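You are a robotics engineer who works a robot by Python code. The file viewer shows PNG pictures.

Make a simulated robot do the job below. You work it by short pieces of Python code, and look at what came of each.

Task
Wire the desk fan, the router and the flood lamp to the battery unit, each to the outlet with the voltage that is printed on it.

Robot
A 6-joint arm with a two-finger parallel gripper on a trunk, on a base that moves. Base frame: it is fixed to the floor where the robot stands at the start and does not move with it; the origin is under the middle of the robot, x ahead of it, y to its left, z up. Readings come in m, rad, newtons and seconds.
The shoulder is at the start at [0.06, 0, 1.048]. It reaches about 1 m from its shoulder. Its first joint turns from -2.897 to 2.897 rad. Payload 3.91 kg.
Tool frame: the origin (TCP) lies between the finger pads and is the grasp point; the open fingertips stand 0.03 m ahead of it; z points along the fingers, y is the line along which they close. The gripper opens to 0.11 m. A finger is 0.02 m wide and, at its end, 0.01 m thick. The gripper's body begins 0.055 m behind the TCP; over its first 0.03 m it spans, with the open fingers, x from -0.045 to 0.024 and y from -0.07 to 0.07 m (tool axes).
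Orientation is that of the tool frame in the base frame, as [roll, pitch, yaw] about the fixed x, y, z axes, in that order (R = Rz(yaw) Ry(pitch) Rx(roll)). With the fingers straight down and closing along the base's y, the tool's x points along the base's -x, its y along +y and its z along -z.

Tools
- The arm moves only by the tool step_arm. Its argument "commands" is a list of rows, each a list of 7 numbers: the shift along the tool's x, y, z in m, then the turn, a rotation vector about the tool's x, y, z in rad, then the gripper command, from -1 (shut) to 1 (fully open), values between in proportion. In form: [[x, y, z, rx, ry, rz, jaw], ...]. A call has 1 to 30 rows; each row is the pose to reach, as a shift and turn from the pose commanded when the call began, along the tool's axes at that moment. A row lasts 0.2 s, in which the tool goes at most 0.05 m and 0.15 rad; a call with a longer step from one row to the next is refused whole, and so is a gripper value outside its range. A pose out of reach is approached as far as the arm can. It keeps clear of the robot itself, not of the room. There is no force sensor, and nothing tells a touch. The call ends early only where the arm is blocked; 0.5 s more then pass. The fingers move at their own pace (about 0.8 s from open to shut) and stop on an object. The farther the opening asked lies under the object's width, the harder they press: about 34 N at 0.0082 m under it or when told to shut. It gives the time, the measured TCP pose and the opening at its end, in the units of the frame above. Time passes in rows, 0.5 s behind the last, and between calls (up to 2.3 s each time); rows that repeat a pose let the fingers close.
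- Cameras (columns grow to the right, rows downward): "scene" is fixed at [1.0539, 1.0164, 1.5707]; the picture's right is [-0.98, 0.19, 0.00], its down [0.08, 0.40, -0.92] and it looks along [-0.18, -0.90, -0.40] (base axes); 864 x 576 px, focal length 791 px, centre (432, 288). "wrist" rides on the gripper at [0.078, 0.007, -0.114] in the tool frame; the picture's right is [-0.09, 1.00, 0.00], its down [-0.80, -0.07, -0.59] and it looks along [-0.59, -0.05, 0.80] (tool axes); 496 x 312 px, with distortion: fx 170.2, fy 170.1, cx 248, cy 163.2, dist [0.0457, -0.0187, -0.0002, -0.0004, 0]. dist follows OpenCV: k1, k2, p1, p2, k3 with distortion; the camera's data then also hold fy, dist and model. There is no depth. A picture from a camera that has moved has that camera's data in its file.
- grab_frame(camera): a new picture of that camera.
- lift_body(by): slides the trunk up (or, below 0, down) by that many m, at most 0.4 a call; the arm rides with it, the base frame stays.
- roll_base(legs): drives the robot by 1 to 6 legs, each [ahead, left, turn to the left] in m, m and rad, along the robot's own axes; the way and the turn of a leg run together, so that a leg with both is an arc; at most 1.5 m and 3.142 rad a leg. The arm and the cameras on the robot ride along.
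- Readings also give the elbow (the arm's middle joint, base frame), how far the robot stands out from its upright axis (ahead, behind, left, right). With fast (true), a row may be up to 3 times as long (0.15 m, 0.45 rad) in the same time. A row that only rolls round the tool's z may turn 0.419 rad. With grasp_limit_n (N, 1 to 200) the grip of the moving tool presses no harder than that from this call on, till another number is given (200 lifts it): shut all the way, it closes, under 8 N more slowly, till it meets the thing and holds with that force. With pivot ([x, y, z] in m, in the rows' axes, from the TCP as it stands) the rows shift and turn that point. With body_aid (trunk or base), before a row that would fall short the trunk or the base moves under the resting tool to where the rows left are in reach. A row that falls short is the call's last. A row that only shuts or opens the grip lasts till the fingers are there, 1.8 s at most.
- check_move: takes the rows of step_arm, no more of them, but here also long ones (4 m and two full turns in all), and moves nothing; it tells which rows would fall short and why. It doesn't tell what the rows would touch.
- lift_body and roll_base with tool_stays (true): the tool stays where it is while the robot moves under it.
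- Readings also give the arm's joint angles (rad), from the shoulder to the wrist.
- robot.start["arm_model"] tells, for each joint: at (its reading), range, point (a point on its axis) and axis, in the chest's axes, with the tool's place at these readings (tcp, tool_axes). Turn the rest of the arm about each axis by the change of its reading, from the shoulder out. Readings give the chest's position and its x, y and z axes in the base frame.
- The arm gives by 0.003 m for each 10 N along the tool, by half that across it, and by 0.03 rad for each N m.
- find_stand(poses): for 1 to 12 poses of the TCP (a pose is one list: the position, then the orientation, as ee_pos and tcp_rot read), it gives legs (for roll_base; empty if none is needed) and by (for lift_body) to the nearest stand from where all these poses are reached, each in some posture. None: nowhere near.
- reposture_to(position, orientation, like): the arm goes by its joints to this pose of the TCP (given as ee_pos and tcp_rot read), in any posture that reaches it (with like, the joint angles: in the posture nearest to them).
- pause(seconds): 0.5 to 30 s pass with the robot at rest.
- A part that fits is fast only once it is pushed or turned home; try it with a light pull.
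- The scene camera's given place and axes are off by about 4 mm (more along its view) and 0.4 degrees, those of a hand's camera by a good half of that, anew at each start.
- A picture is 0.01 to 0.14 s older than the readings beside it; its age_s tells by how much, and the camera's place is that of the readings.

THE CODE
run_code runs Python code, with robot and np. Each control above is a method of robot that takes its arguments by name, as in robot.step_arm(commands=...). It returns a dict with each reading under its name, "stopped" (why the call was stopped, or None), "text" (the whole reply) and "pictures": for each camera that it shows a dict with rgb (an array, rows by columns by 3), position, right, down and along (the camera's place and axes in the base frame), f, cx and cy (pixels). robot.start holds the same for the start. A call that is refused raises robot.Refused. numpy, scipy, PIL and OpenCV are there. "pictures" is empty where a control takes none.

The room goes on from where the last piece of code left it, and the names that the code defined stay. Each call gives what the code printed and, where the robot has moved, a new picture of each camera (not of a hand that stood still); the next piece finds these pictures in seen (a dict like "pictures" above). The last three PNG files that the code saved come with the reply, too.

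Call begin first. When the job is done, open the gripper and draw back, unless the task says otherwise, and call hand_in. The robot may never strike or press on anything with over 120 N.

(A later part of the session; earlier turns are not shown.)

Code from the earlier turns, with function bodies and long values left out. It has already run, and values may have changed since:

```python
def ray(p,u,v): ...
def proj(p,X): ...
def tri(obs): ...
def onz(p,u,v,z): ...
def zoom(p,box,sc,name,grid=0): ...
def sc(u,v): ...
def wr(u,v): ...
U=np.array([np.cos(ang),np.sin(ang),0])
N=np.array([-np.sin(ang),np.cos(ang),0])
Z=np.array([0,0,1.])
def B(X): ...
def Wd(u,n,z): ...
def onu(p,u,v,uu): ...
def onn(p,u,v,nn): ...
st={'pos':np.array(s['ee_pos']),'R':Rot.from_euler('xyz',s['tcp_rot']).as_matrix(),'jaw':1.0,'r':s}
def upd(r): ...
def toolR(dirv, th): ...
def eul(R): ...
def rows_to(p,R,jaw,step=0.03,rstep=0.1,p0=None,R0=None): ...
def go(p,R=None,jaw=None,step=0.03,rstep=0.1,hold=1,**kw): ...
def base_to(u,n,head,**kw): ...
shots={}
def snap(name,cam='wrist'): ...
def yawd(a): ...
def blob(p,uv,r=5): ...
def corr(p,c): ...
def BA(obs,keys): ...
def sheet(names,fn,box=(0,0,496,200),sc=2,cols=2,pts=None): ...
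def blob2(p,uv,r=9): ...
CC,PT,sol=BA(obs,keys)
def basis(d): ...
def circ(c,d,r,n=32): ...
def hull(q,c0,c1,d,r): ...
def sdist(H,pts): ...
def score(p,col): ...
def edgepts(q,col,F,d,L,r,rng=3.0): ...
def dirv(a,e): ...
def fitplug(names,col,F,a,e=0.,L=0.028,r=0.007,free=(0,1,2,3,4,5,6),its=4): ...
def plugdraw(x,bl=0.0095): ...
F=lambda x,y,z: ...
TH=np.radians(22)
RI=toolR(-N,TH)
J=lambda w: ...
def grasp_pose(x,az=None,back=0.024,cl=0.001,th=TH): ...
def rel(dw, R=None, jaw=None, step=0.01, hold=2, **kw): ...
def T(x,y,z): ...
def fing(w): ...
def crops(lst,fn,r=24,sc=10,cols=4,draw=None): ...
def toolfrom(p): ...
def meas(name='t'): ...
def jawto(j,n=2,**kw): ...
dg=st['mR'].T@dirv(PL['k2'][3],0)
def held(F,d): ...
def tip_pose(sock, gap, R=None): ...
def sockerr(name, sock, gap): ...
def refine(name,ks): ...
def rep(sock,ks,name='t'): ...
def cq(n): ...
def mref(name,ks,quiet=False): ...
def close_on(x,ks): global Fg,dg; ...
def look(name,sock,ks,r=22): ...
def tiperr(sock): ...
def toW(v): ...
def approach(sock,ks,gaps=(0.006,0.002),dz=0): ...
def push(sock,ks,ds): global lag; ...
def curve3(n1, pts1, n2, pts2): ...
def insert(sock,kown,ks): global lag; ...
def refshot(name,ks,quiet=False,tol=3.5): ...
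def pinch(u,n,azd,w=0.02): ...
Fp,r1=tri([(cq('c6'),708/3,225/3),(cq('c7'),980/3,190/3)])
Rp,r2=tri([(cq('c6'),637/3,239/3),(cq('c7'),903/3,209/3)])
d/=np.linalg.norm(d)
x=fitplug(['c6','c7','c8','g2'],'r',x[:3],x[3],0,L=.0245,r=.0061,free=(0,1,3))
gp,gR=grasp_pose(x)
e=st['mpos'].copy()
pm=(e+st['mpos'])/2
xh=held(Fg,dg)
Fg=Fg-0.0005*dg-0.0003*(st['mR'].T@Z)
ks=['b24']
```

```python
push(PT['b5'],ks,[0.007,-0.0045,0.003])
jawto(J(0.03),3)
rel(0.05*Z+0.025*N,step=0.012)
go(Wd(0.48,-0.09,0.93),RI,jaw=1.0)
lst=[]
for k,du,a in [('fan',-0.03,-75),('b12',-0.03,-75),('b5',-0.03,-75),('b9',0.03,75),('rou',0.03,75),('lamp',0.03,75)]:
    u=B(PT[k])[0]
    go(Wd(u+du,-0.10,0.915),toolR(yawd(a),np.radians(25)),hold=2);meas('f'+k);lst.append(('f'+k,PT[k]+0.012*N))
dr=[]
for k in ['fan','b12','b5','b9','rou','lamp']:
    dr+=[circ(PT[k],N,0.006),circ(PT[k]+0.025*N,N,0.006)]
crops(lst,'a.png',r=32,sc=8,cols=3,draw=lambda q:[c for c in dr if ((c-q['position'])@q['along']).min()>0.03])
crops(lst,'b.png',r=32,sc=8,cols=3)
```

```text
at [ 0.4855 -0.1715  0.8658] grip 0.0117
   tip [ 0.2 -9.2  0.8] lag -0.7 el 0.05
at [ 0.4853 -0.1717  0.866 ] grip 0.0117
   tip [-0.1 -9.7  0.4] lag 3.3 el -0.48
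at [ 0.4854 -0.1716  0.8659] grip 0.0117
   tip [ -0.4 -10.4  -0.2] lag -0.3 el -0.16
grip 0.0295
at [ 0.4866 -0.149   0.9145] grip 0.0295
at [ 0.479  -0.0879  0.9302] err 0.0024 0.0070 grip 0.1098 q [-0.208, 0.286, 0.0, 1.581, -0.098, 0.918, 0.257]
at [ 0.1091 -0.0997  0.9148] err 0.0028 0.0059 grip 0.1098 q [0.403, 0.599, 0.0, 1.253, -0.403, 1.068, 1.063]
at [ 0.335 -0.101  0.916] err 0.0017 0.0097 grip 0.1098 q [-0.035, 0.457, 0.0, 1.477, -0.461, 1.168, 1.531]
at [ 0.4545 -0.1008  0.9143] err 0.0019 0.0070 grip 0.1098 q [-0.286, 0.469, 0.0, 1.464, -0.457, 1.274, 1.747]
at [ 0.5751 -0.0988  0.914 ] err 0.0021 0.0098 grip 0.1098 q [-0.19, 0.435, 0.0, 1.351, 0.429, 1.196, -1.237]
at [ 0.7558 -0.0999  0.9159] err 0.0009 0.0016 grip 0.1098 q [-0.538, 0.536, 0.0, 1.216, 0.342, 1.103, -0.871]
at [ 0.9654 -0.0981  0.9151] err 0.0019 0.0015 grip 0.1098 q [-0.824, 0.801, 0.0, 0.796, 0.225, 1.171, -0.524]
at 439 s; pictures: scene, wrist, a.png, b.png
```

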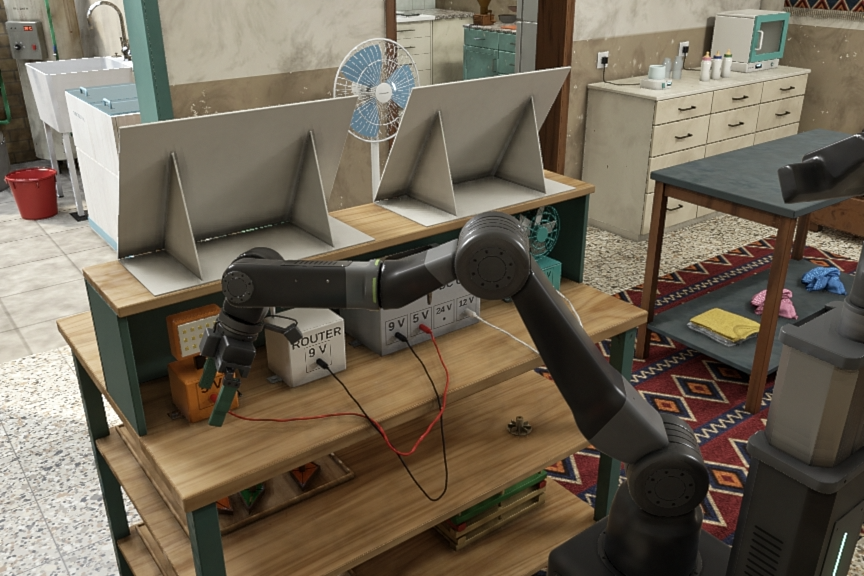

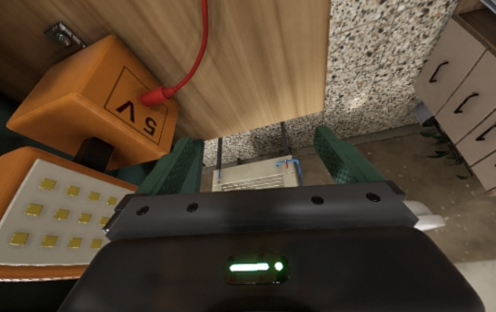

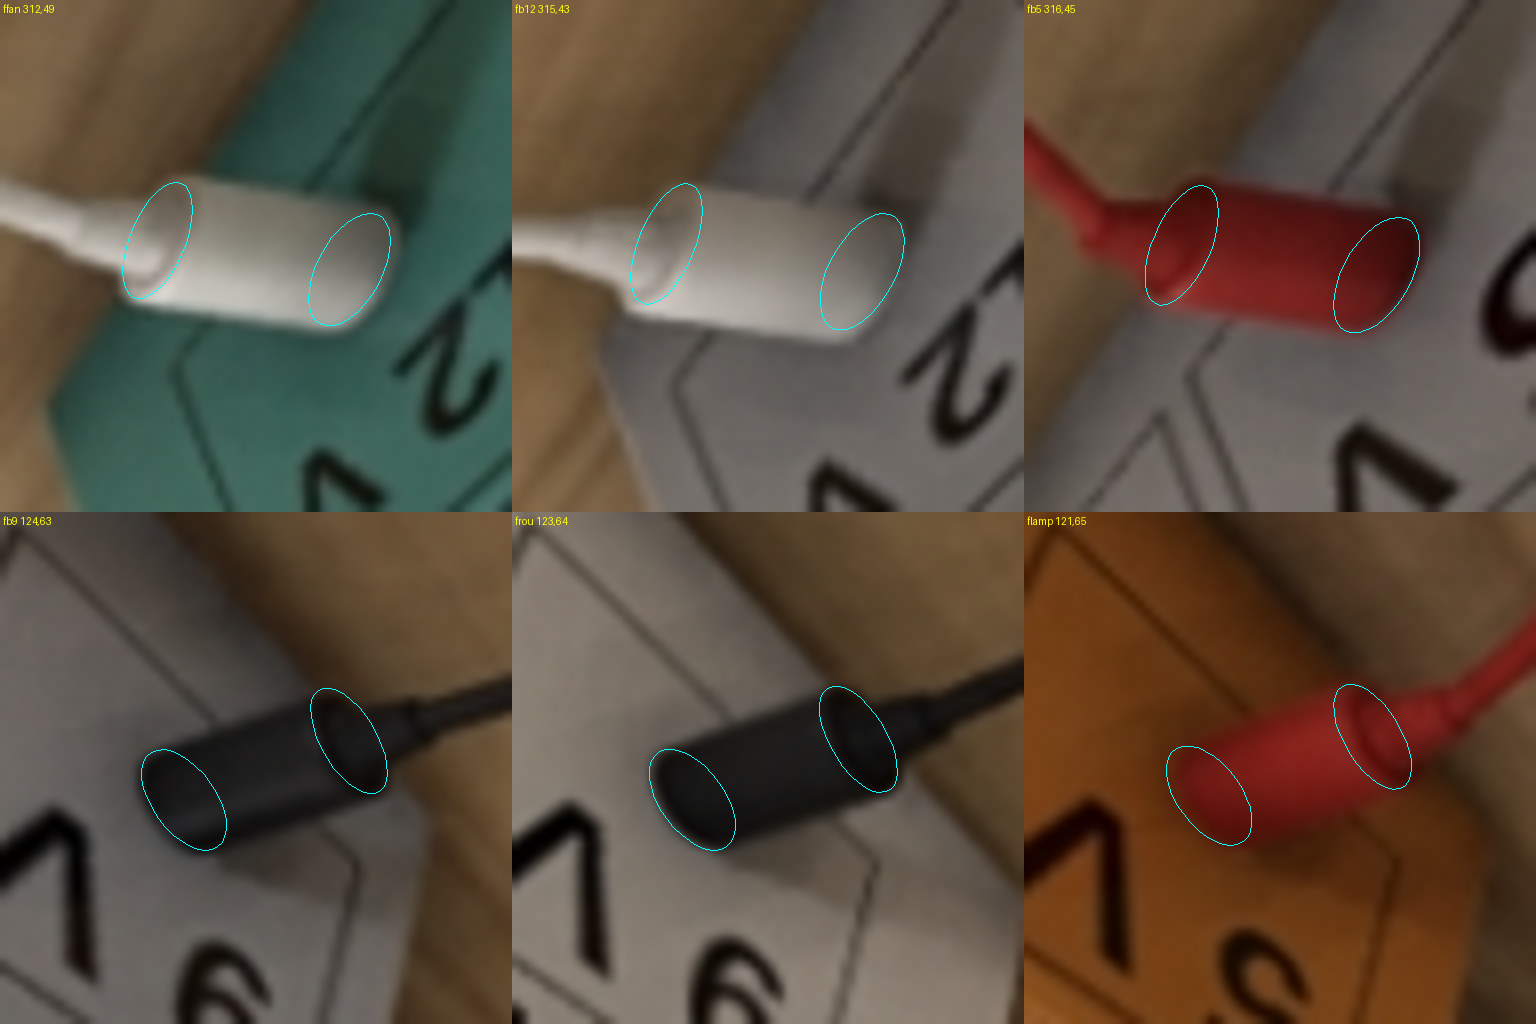

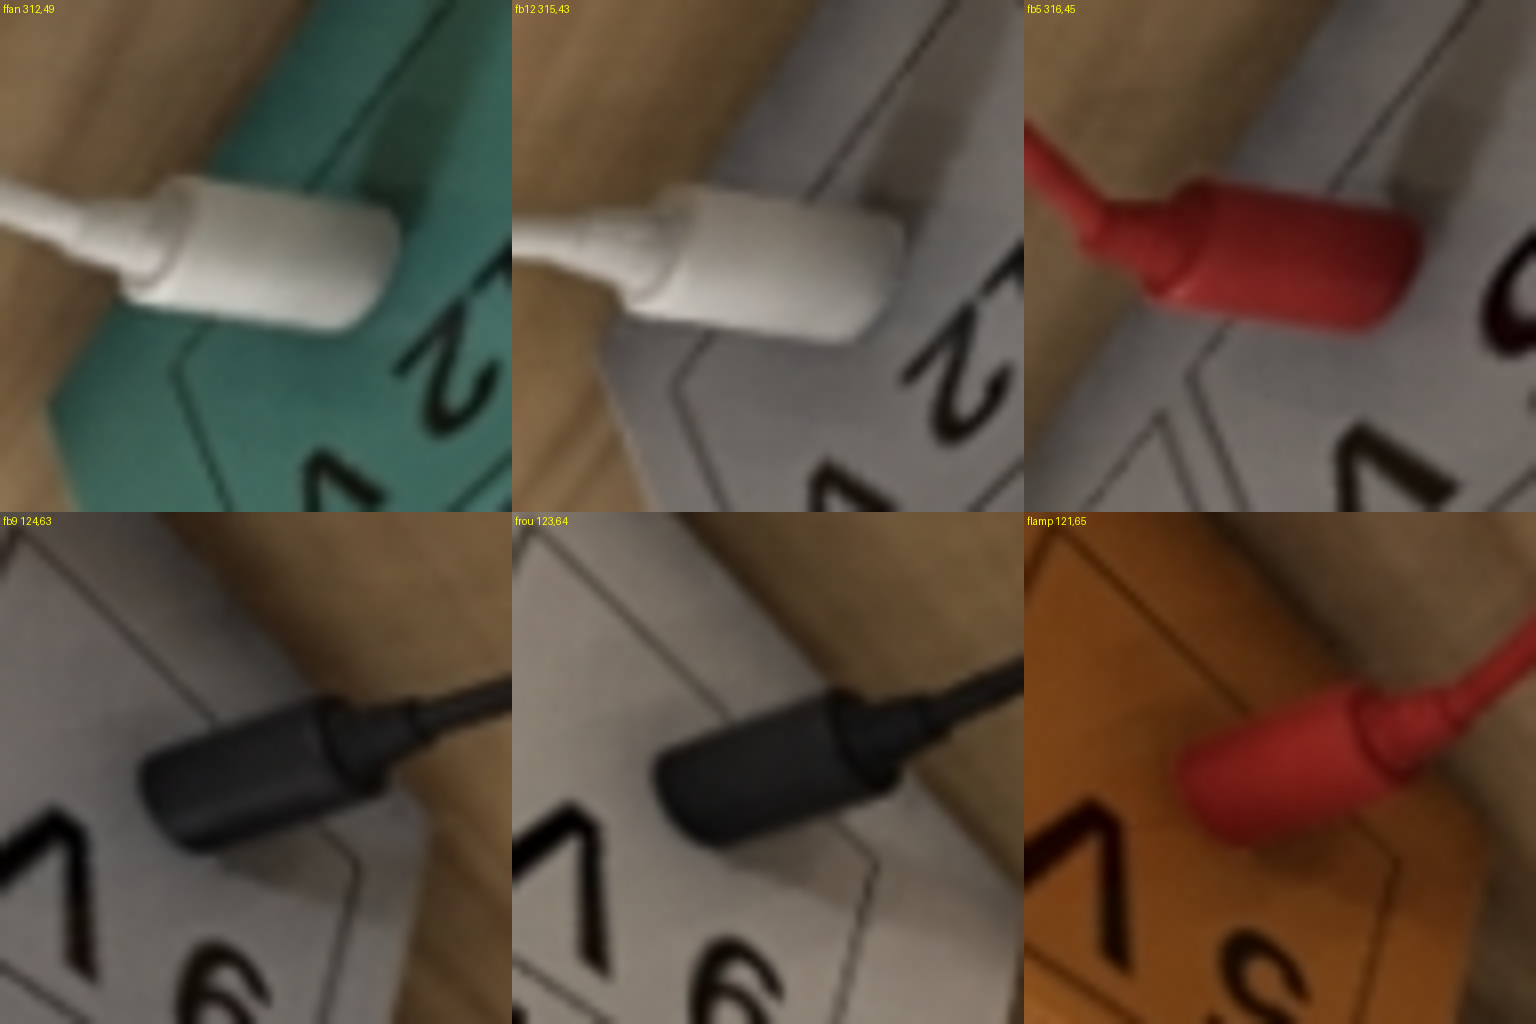

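```python
go(Wd(0.90,-0.04,1.02),RI)
go(Wd(0.45,0.0,1.12),toolR(-N,np.radians(10)))
r=robot.pause(seconds=4);upd(r);snap('fin','scene')
zoom(shots['fin'],(140,200,660,520),3,'a.png');print(r['text'])
```

```text
at [ 0.899  -0.0422  1.0211] err 0.0026 0.0047 grip 0.1098 q [-0.981, 0.616, 0.0, 0.89, -0.302, 1.433, 0.995]
at [0.449  0.0017 1.1208] err 0.0021 0.0010 grip 0.1098 q [-0.154, 0.115, 0.0, 1.183, -0.026, 1.689, 0.157]
time: 450.4
ee_pos: [0.6825, -0.2444, 1.1208]
tcp_rot: [-3.139, 0.174, 2.024]
grip_width: 0.1098
joint angles: [-0.154, 0.115, 0.0, 1.185, -0.028, 1.689, 0.159]
elbow: [0.5233, 0.0963, 1.262]
trunk travel left (down, up): [-0.243, 0.297]
robot x, y, heading: [0.4987, 0.1513, -1.109]
stands out: [0.47, 0.285, 0.28, 0.28]
chest position: [0.49, 0.1645, 0.8328]
chest axes: [[0.4451, -0.8953, 0.0187], [0.8955, 0.4452, 0.0], [-0.0083, 0.0168, 0.9998]]
at 450 s; pictures: scene, wrist, a.png
```

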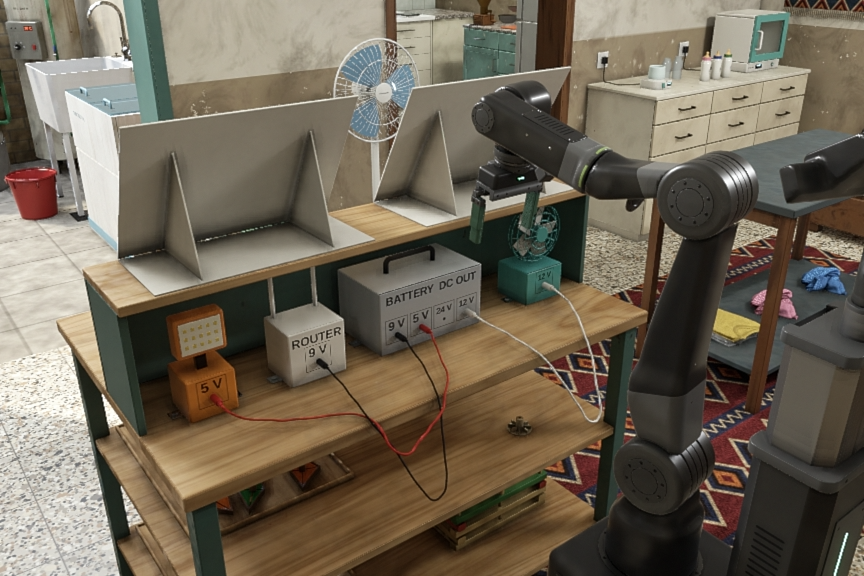

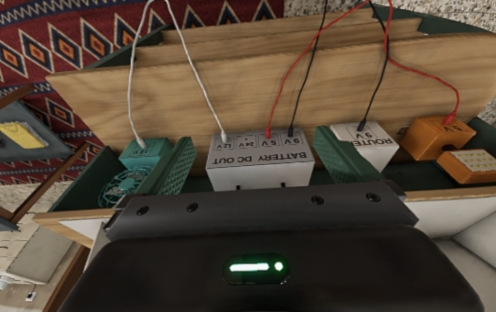

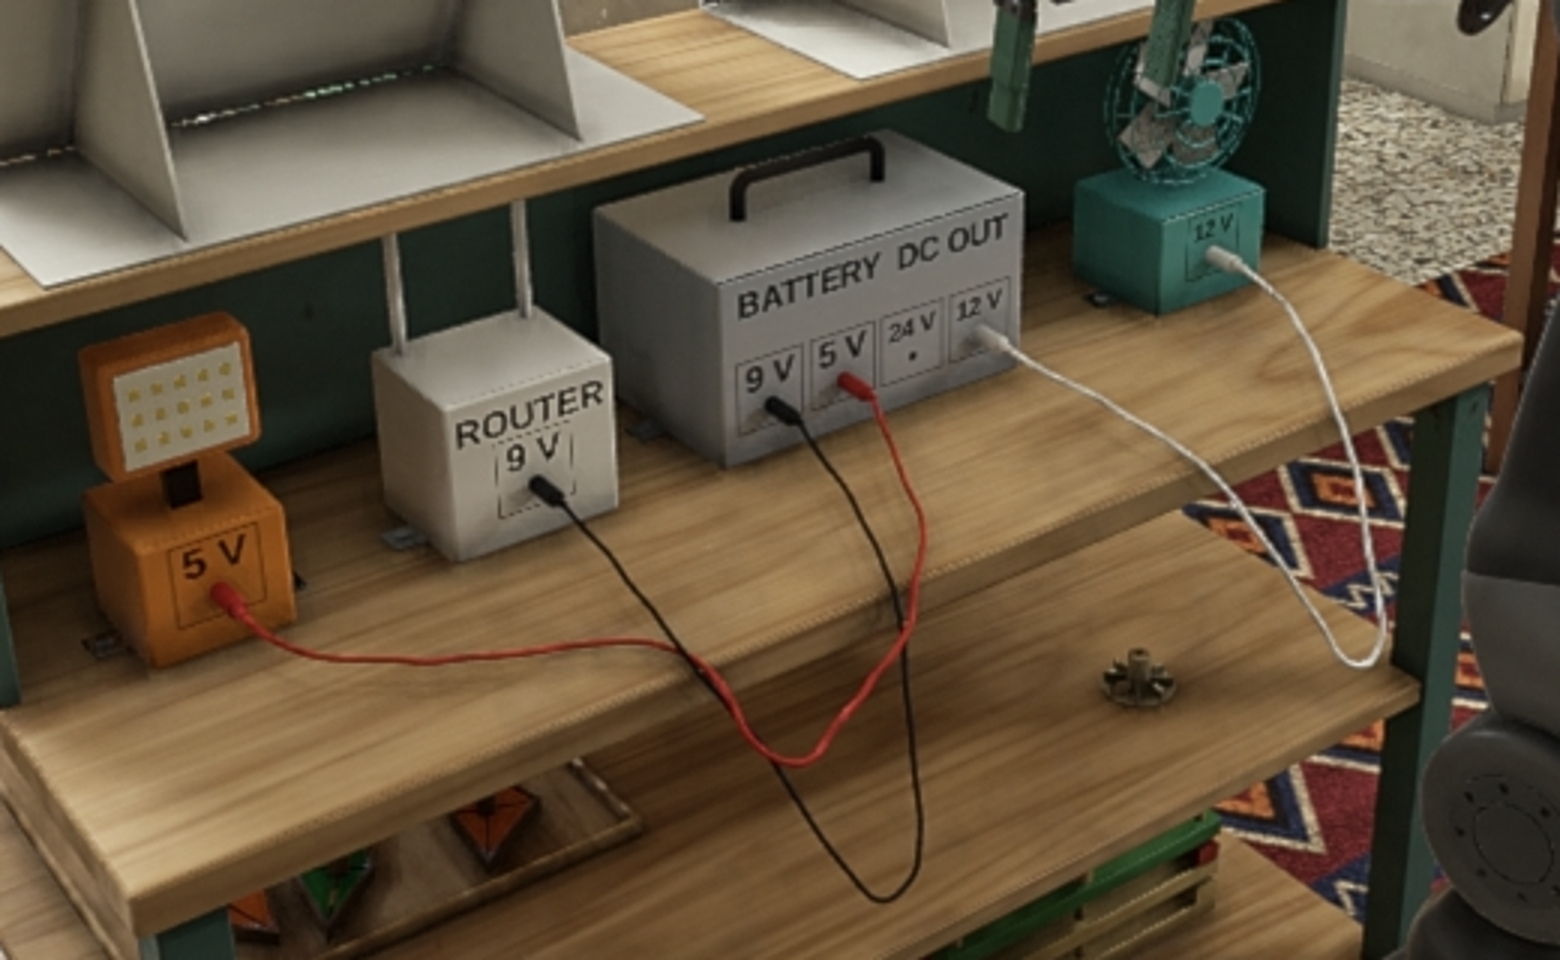

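Request:
hand_in()

```text
Handed in.
```

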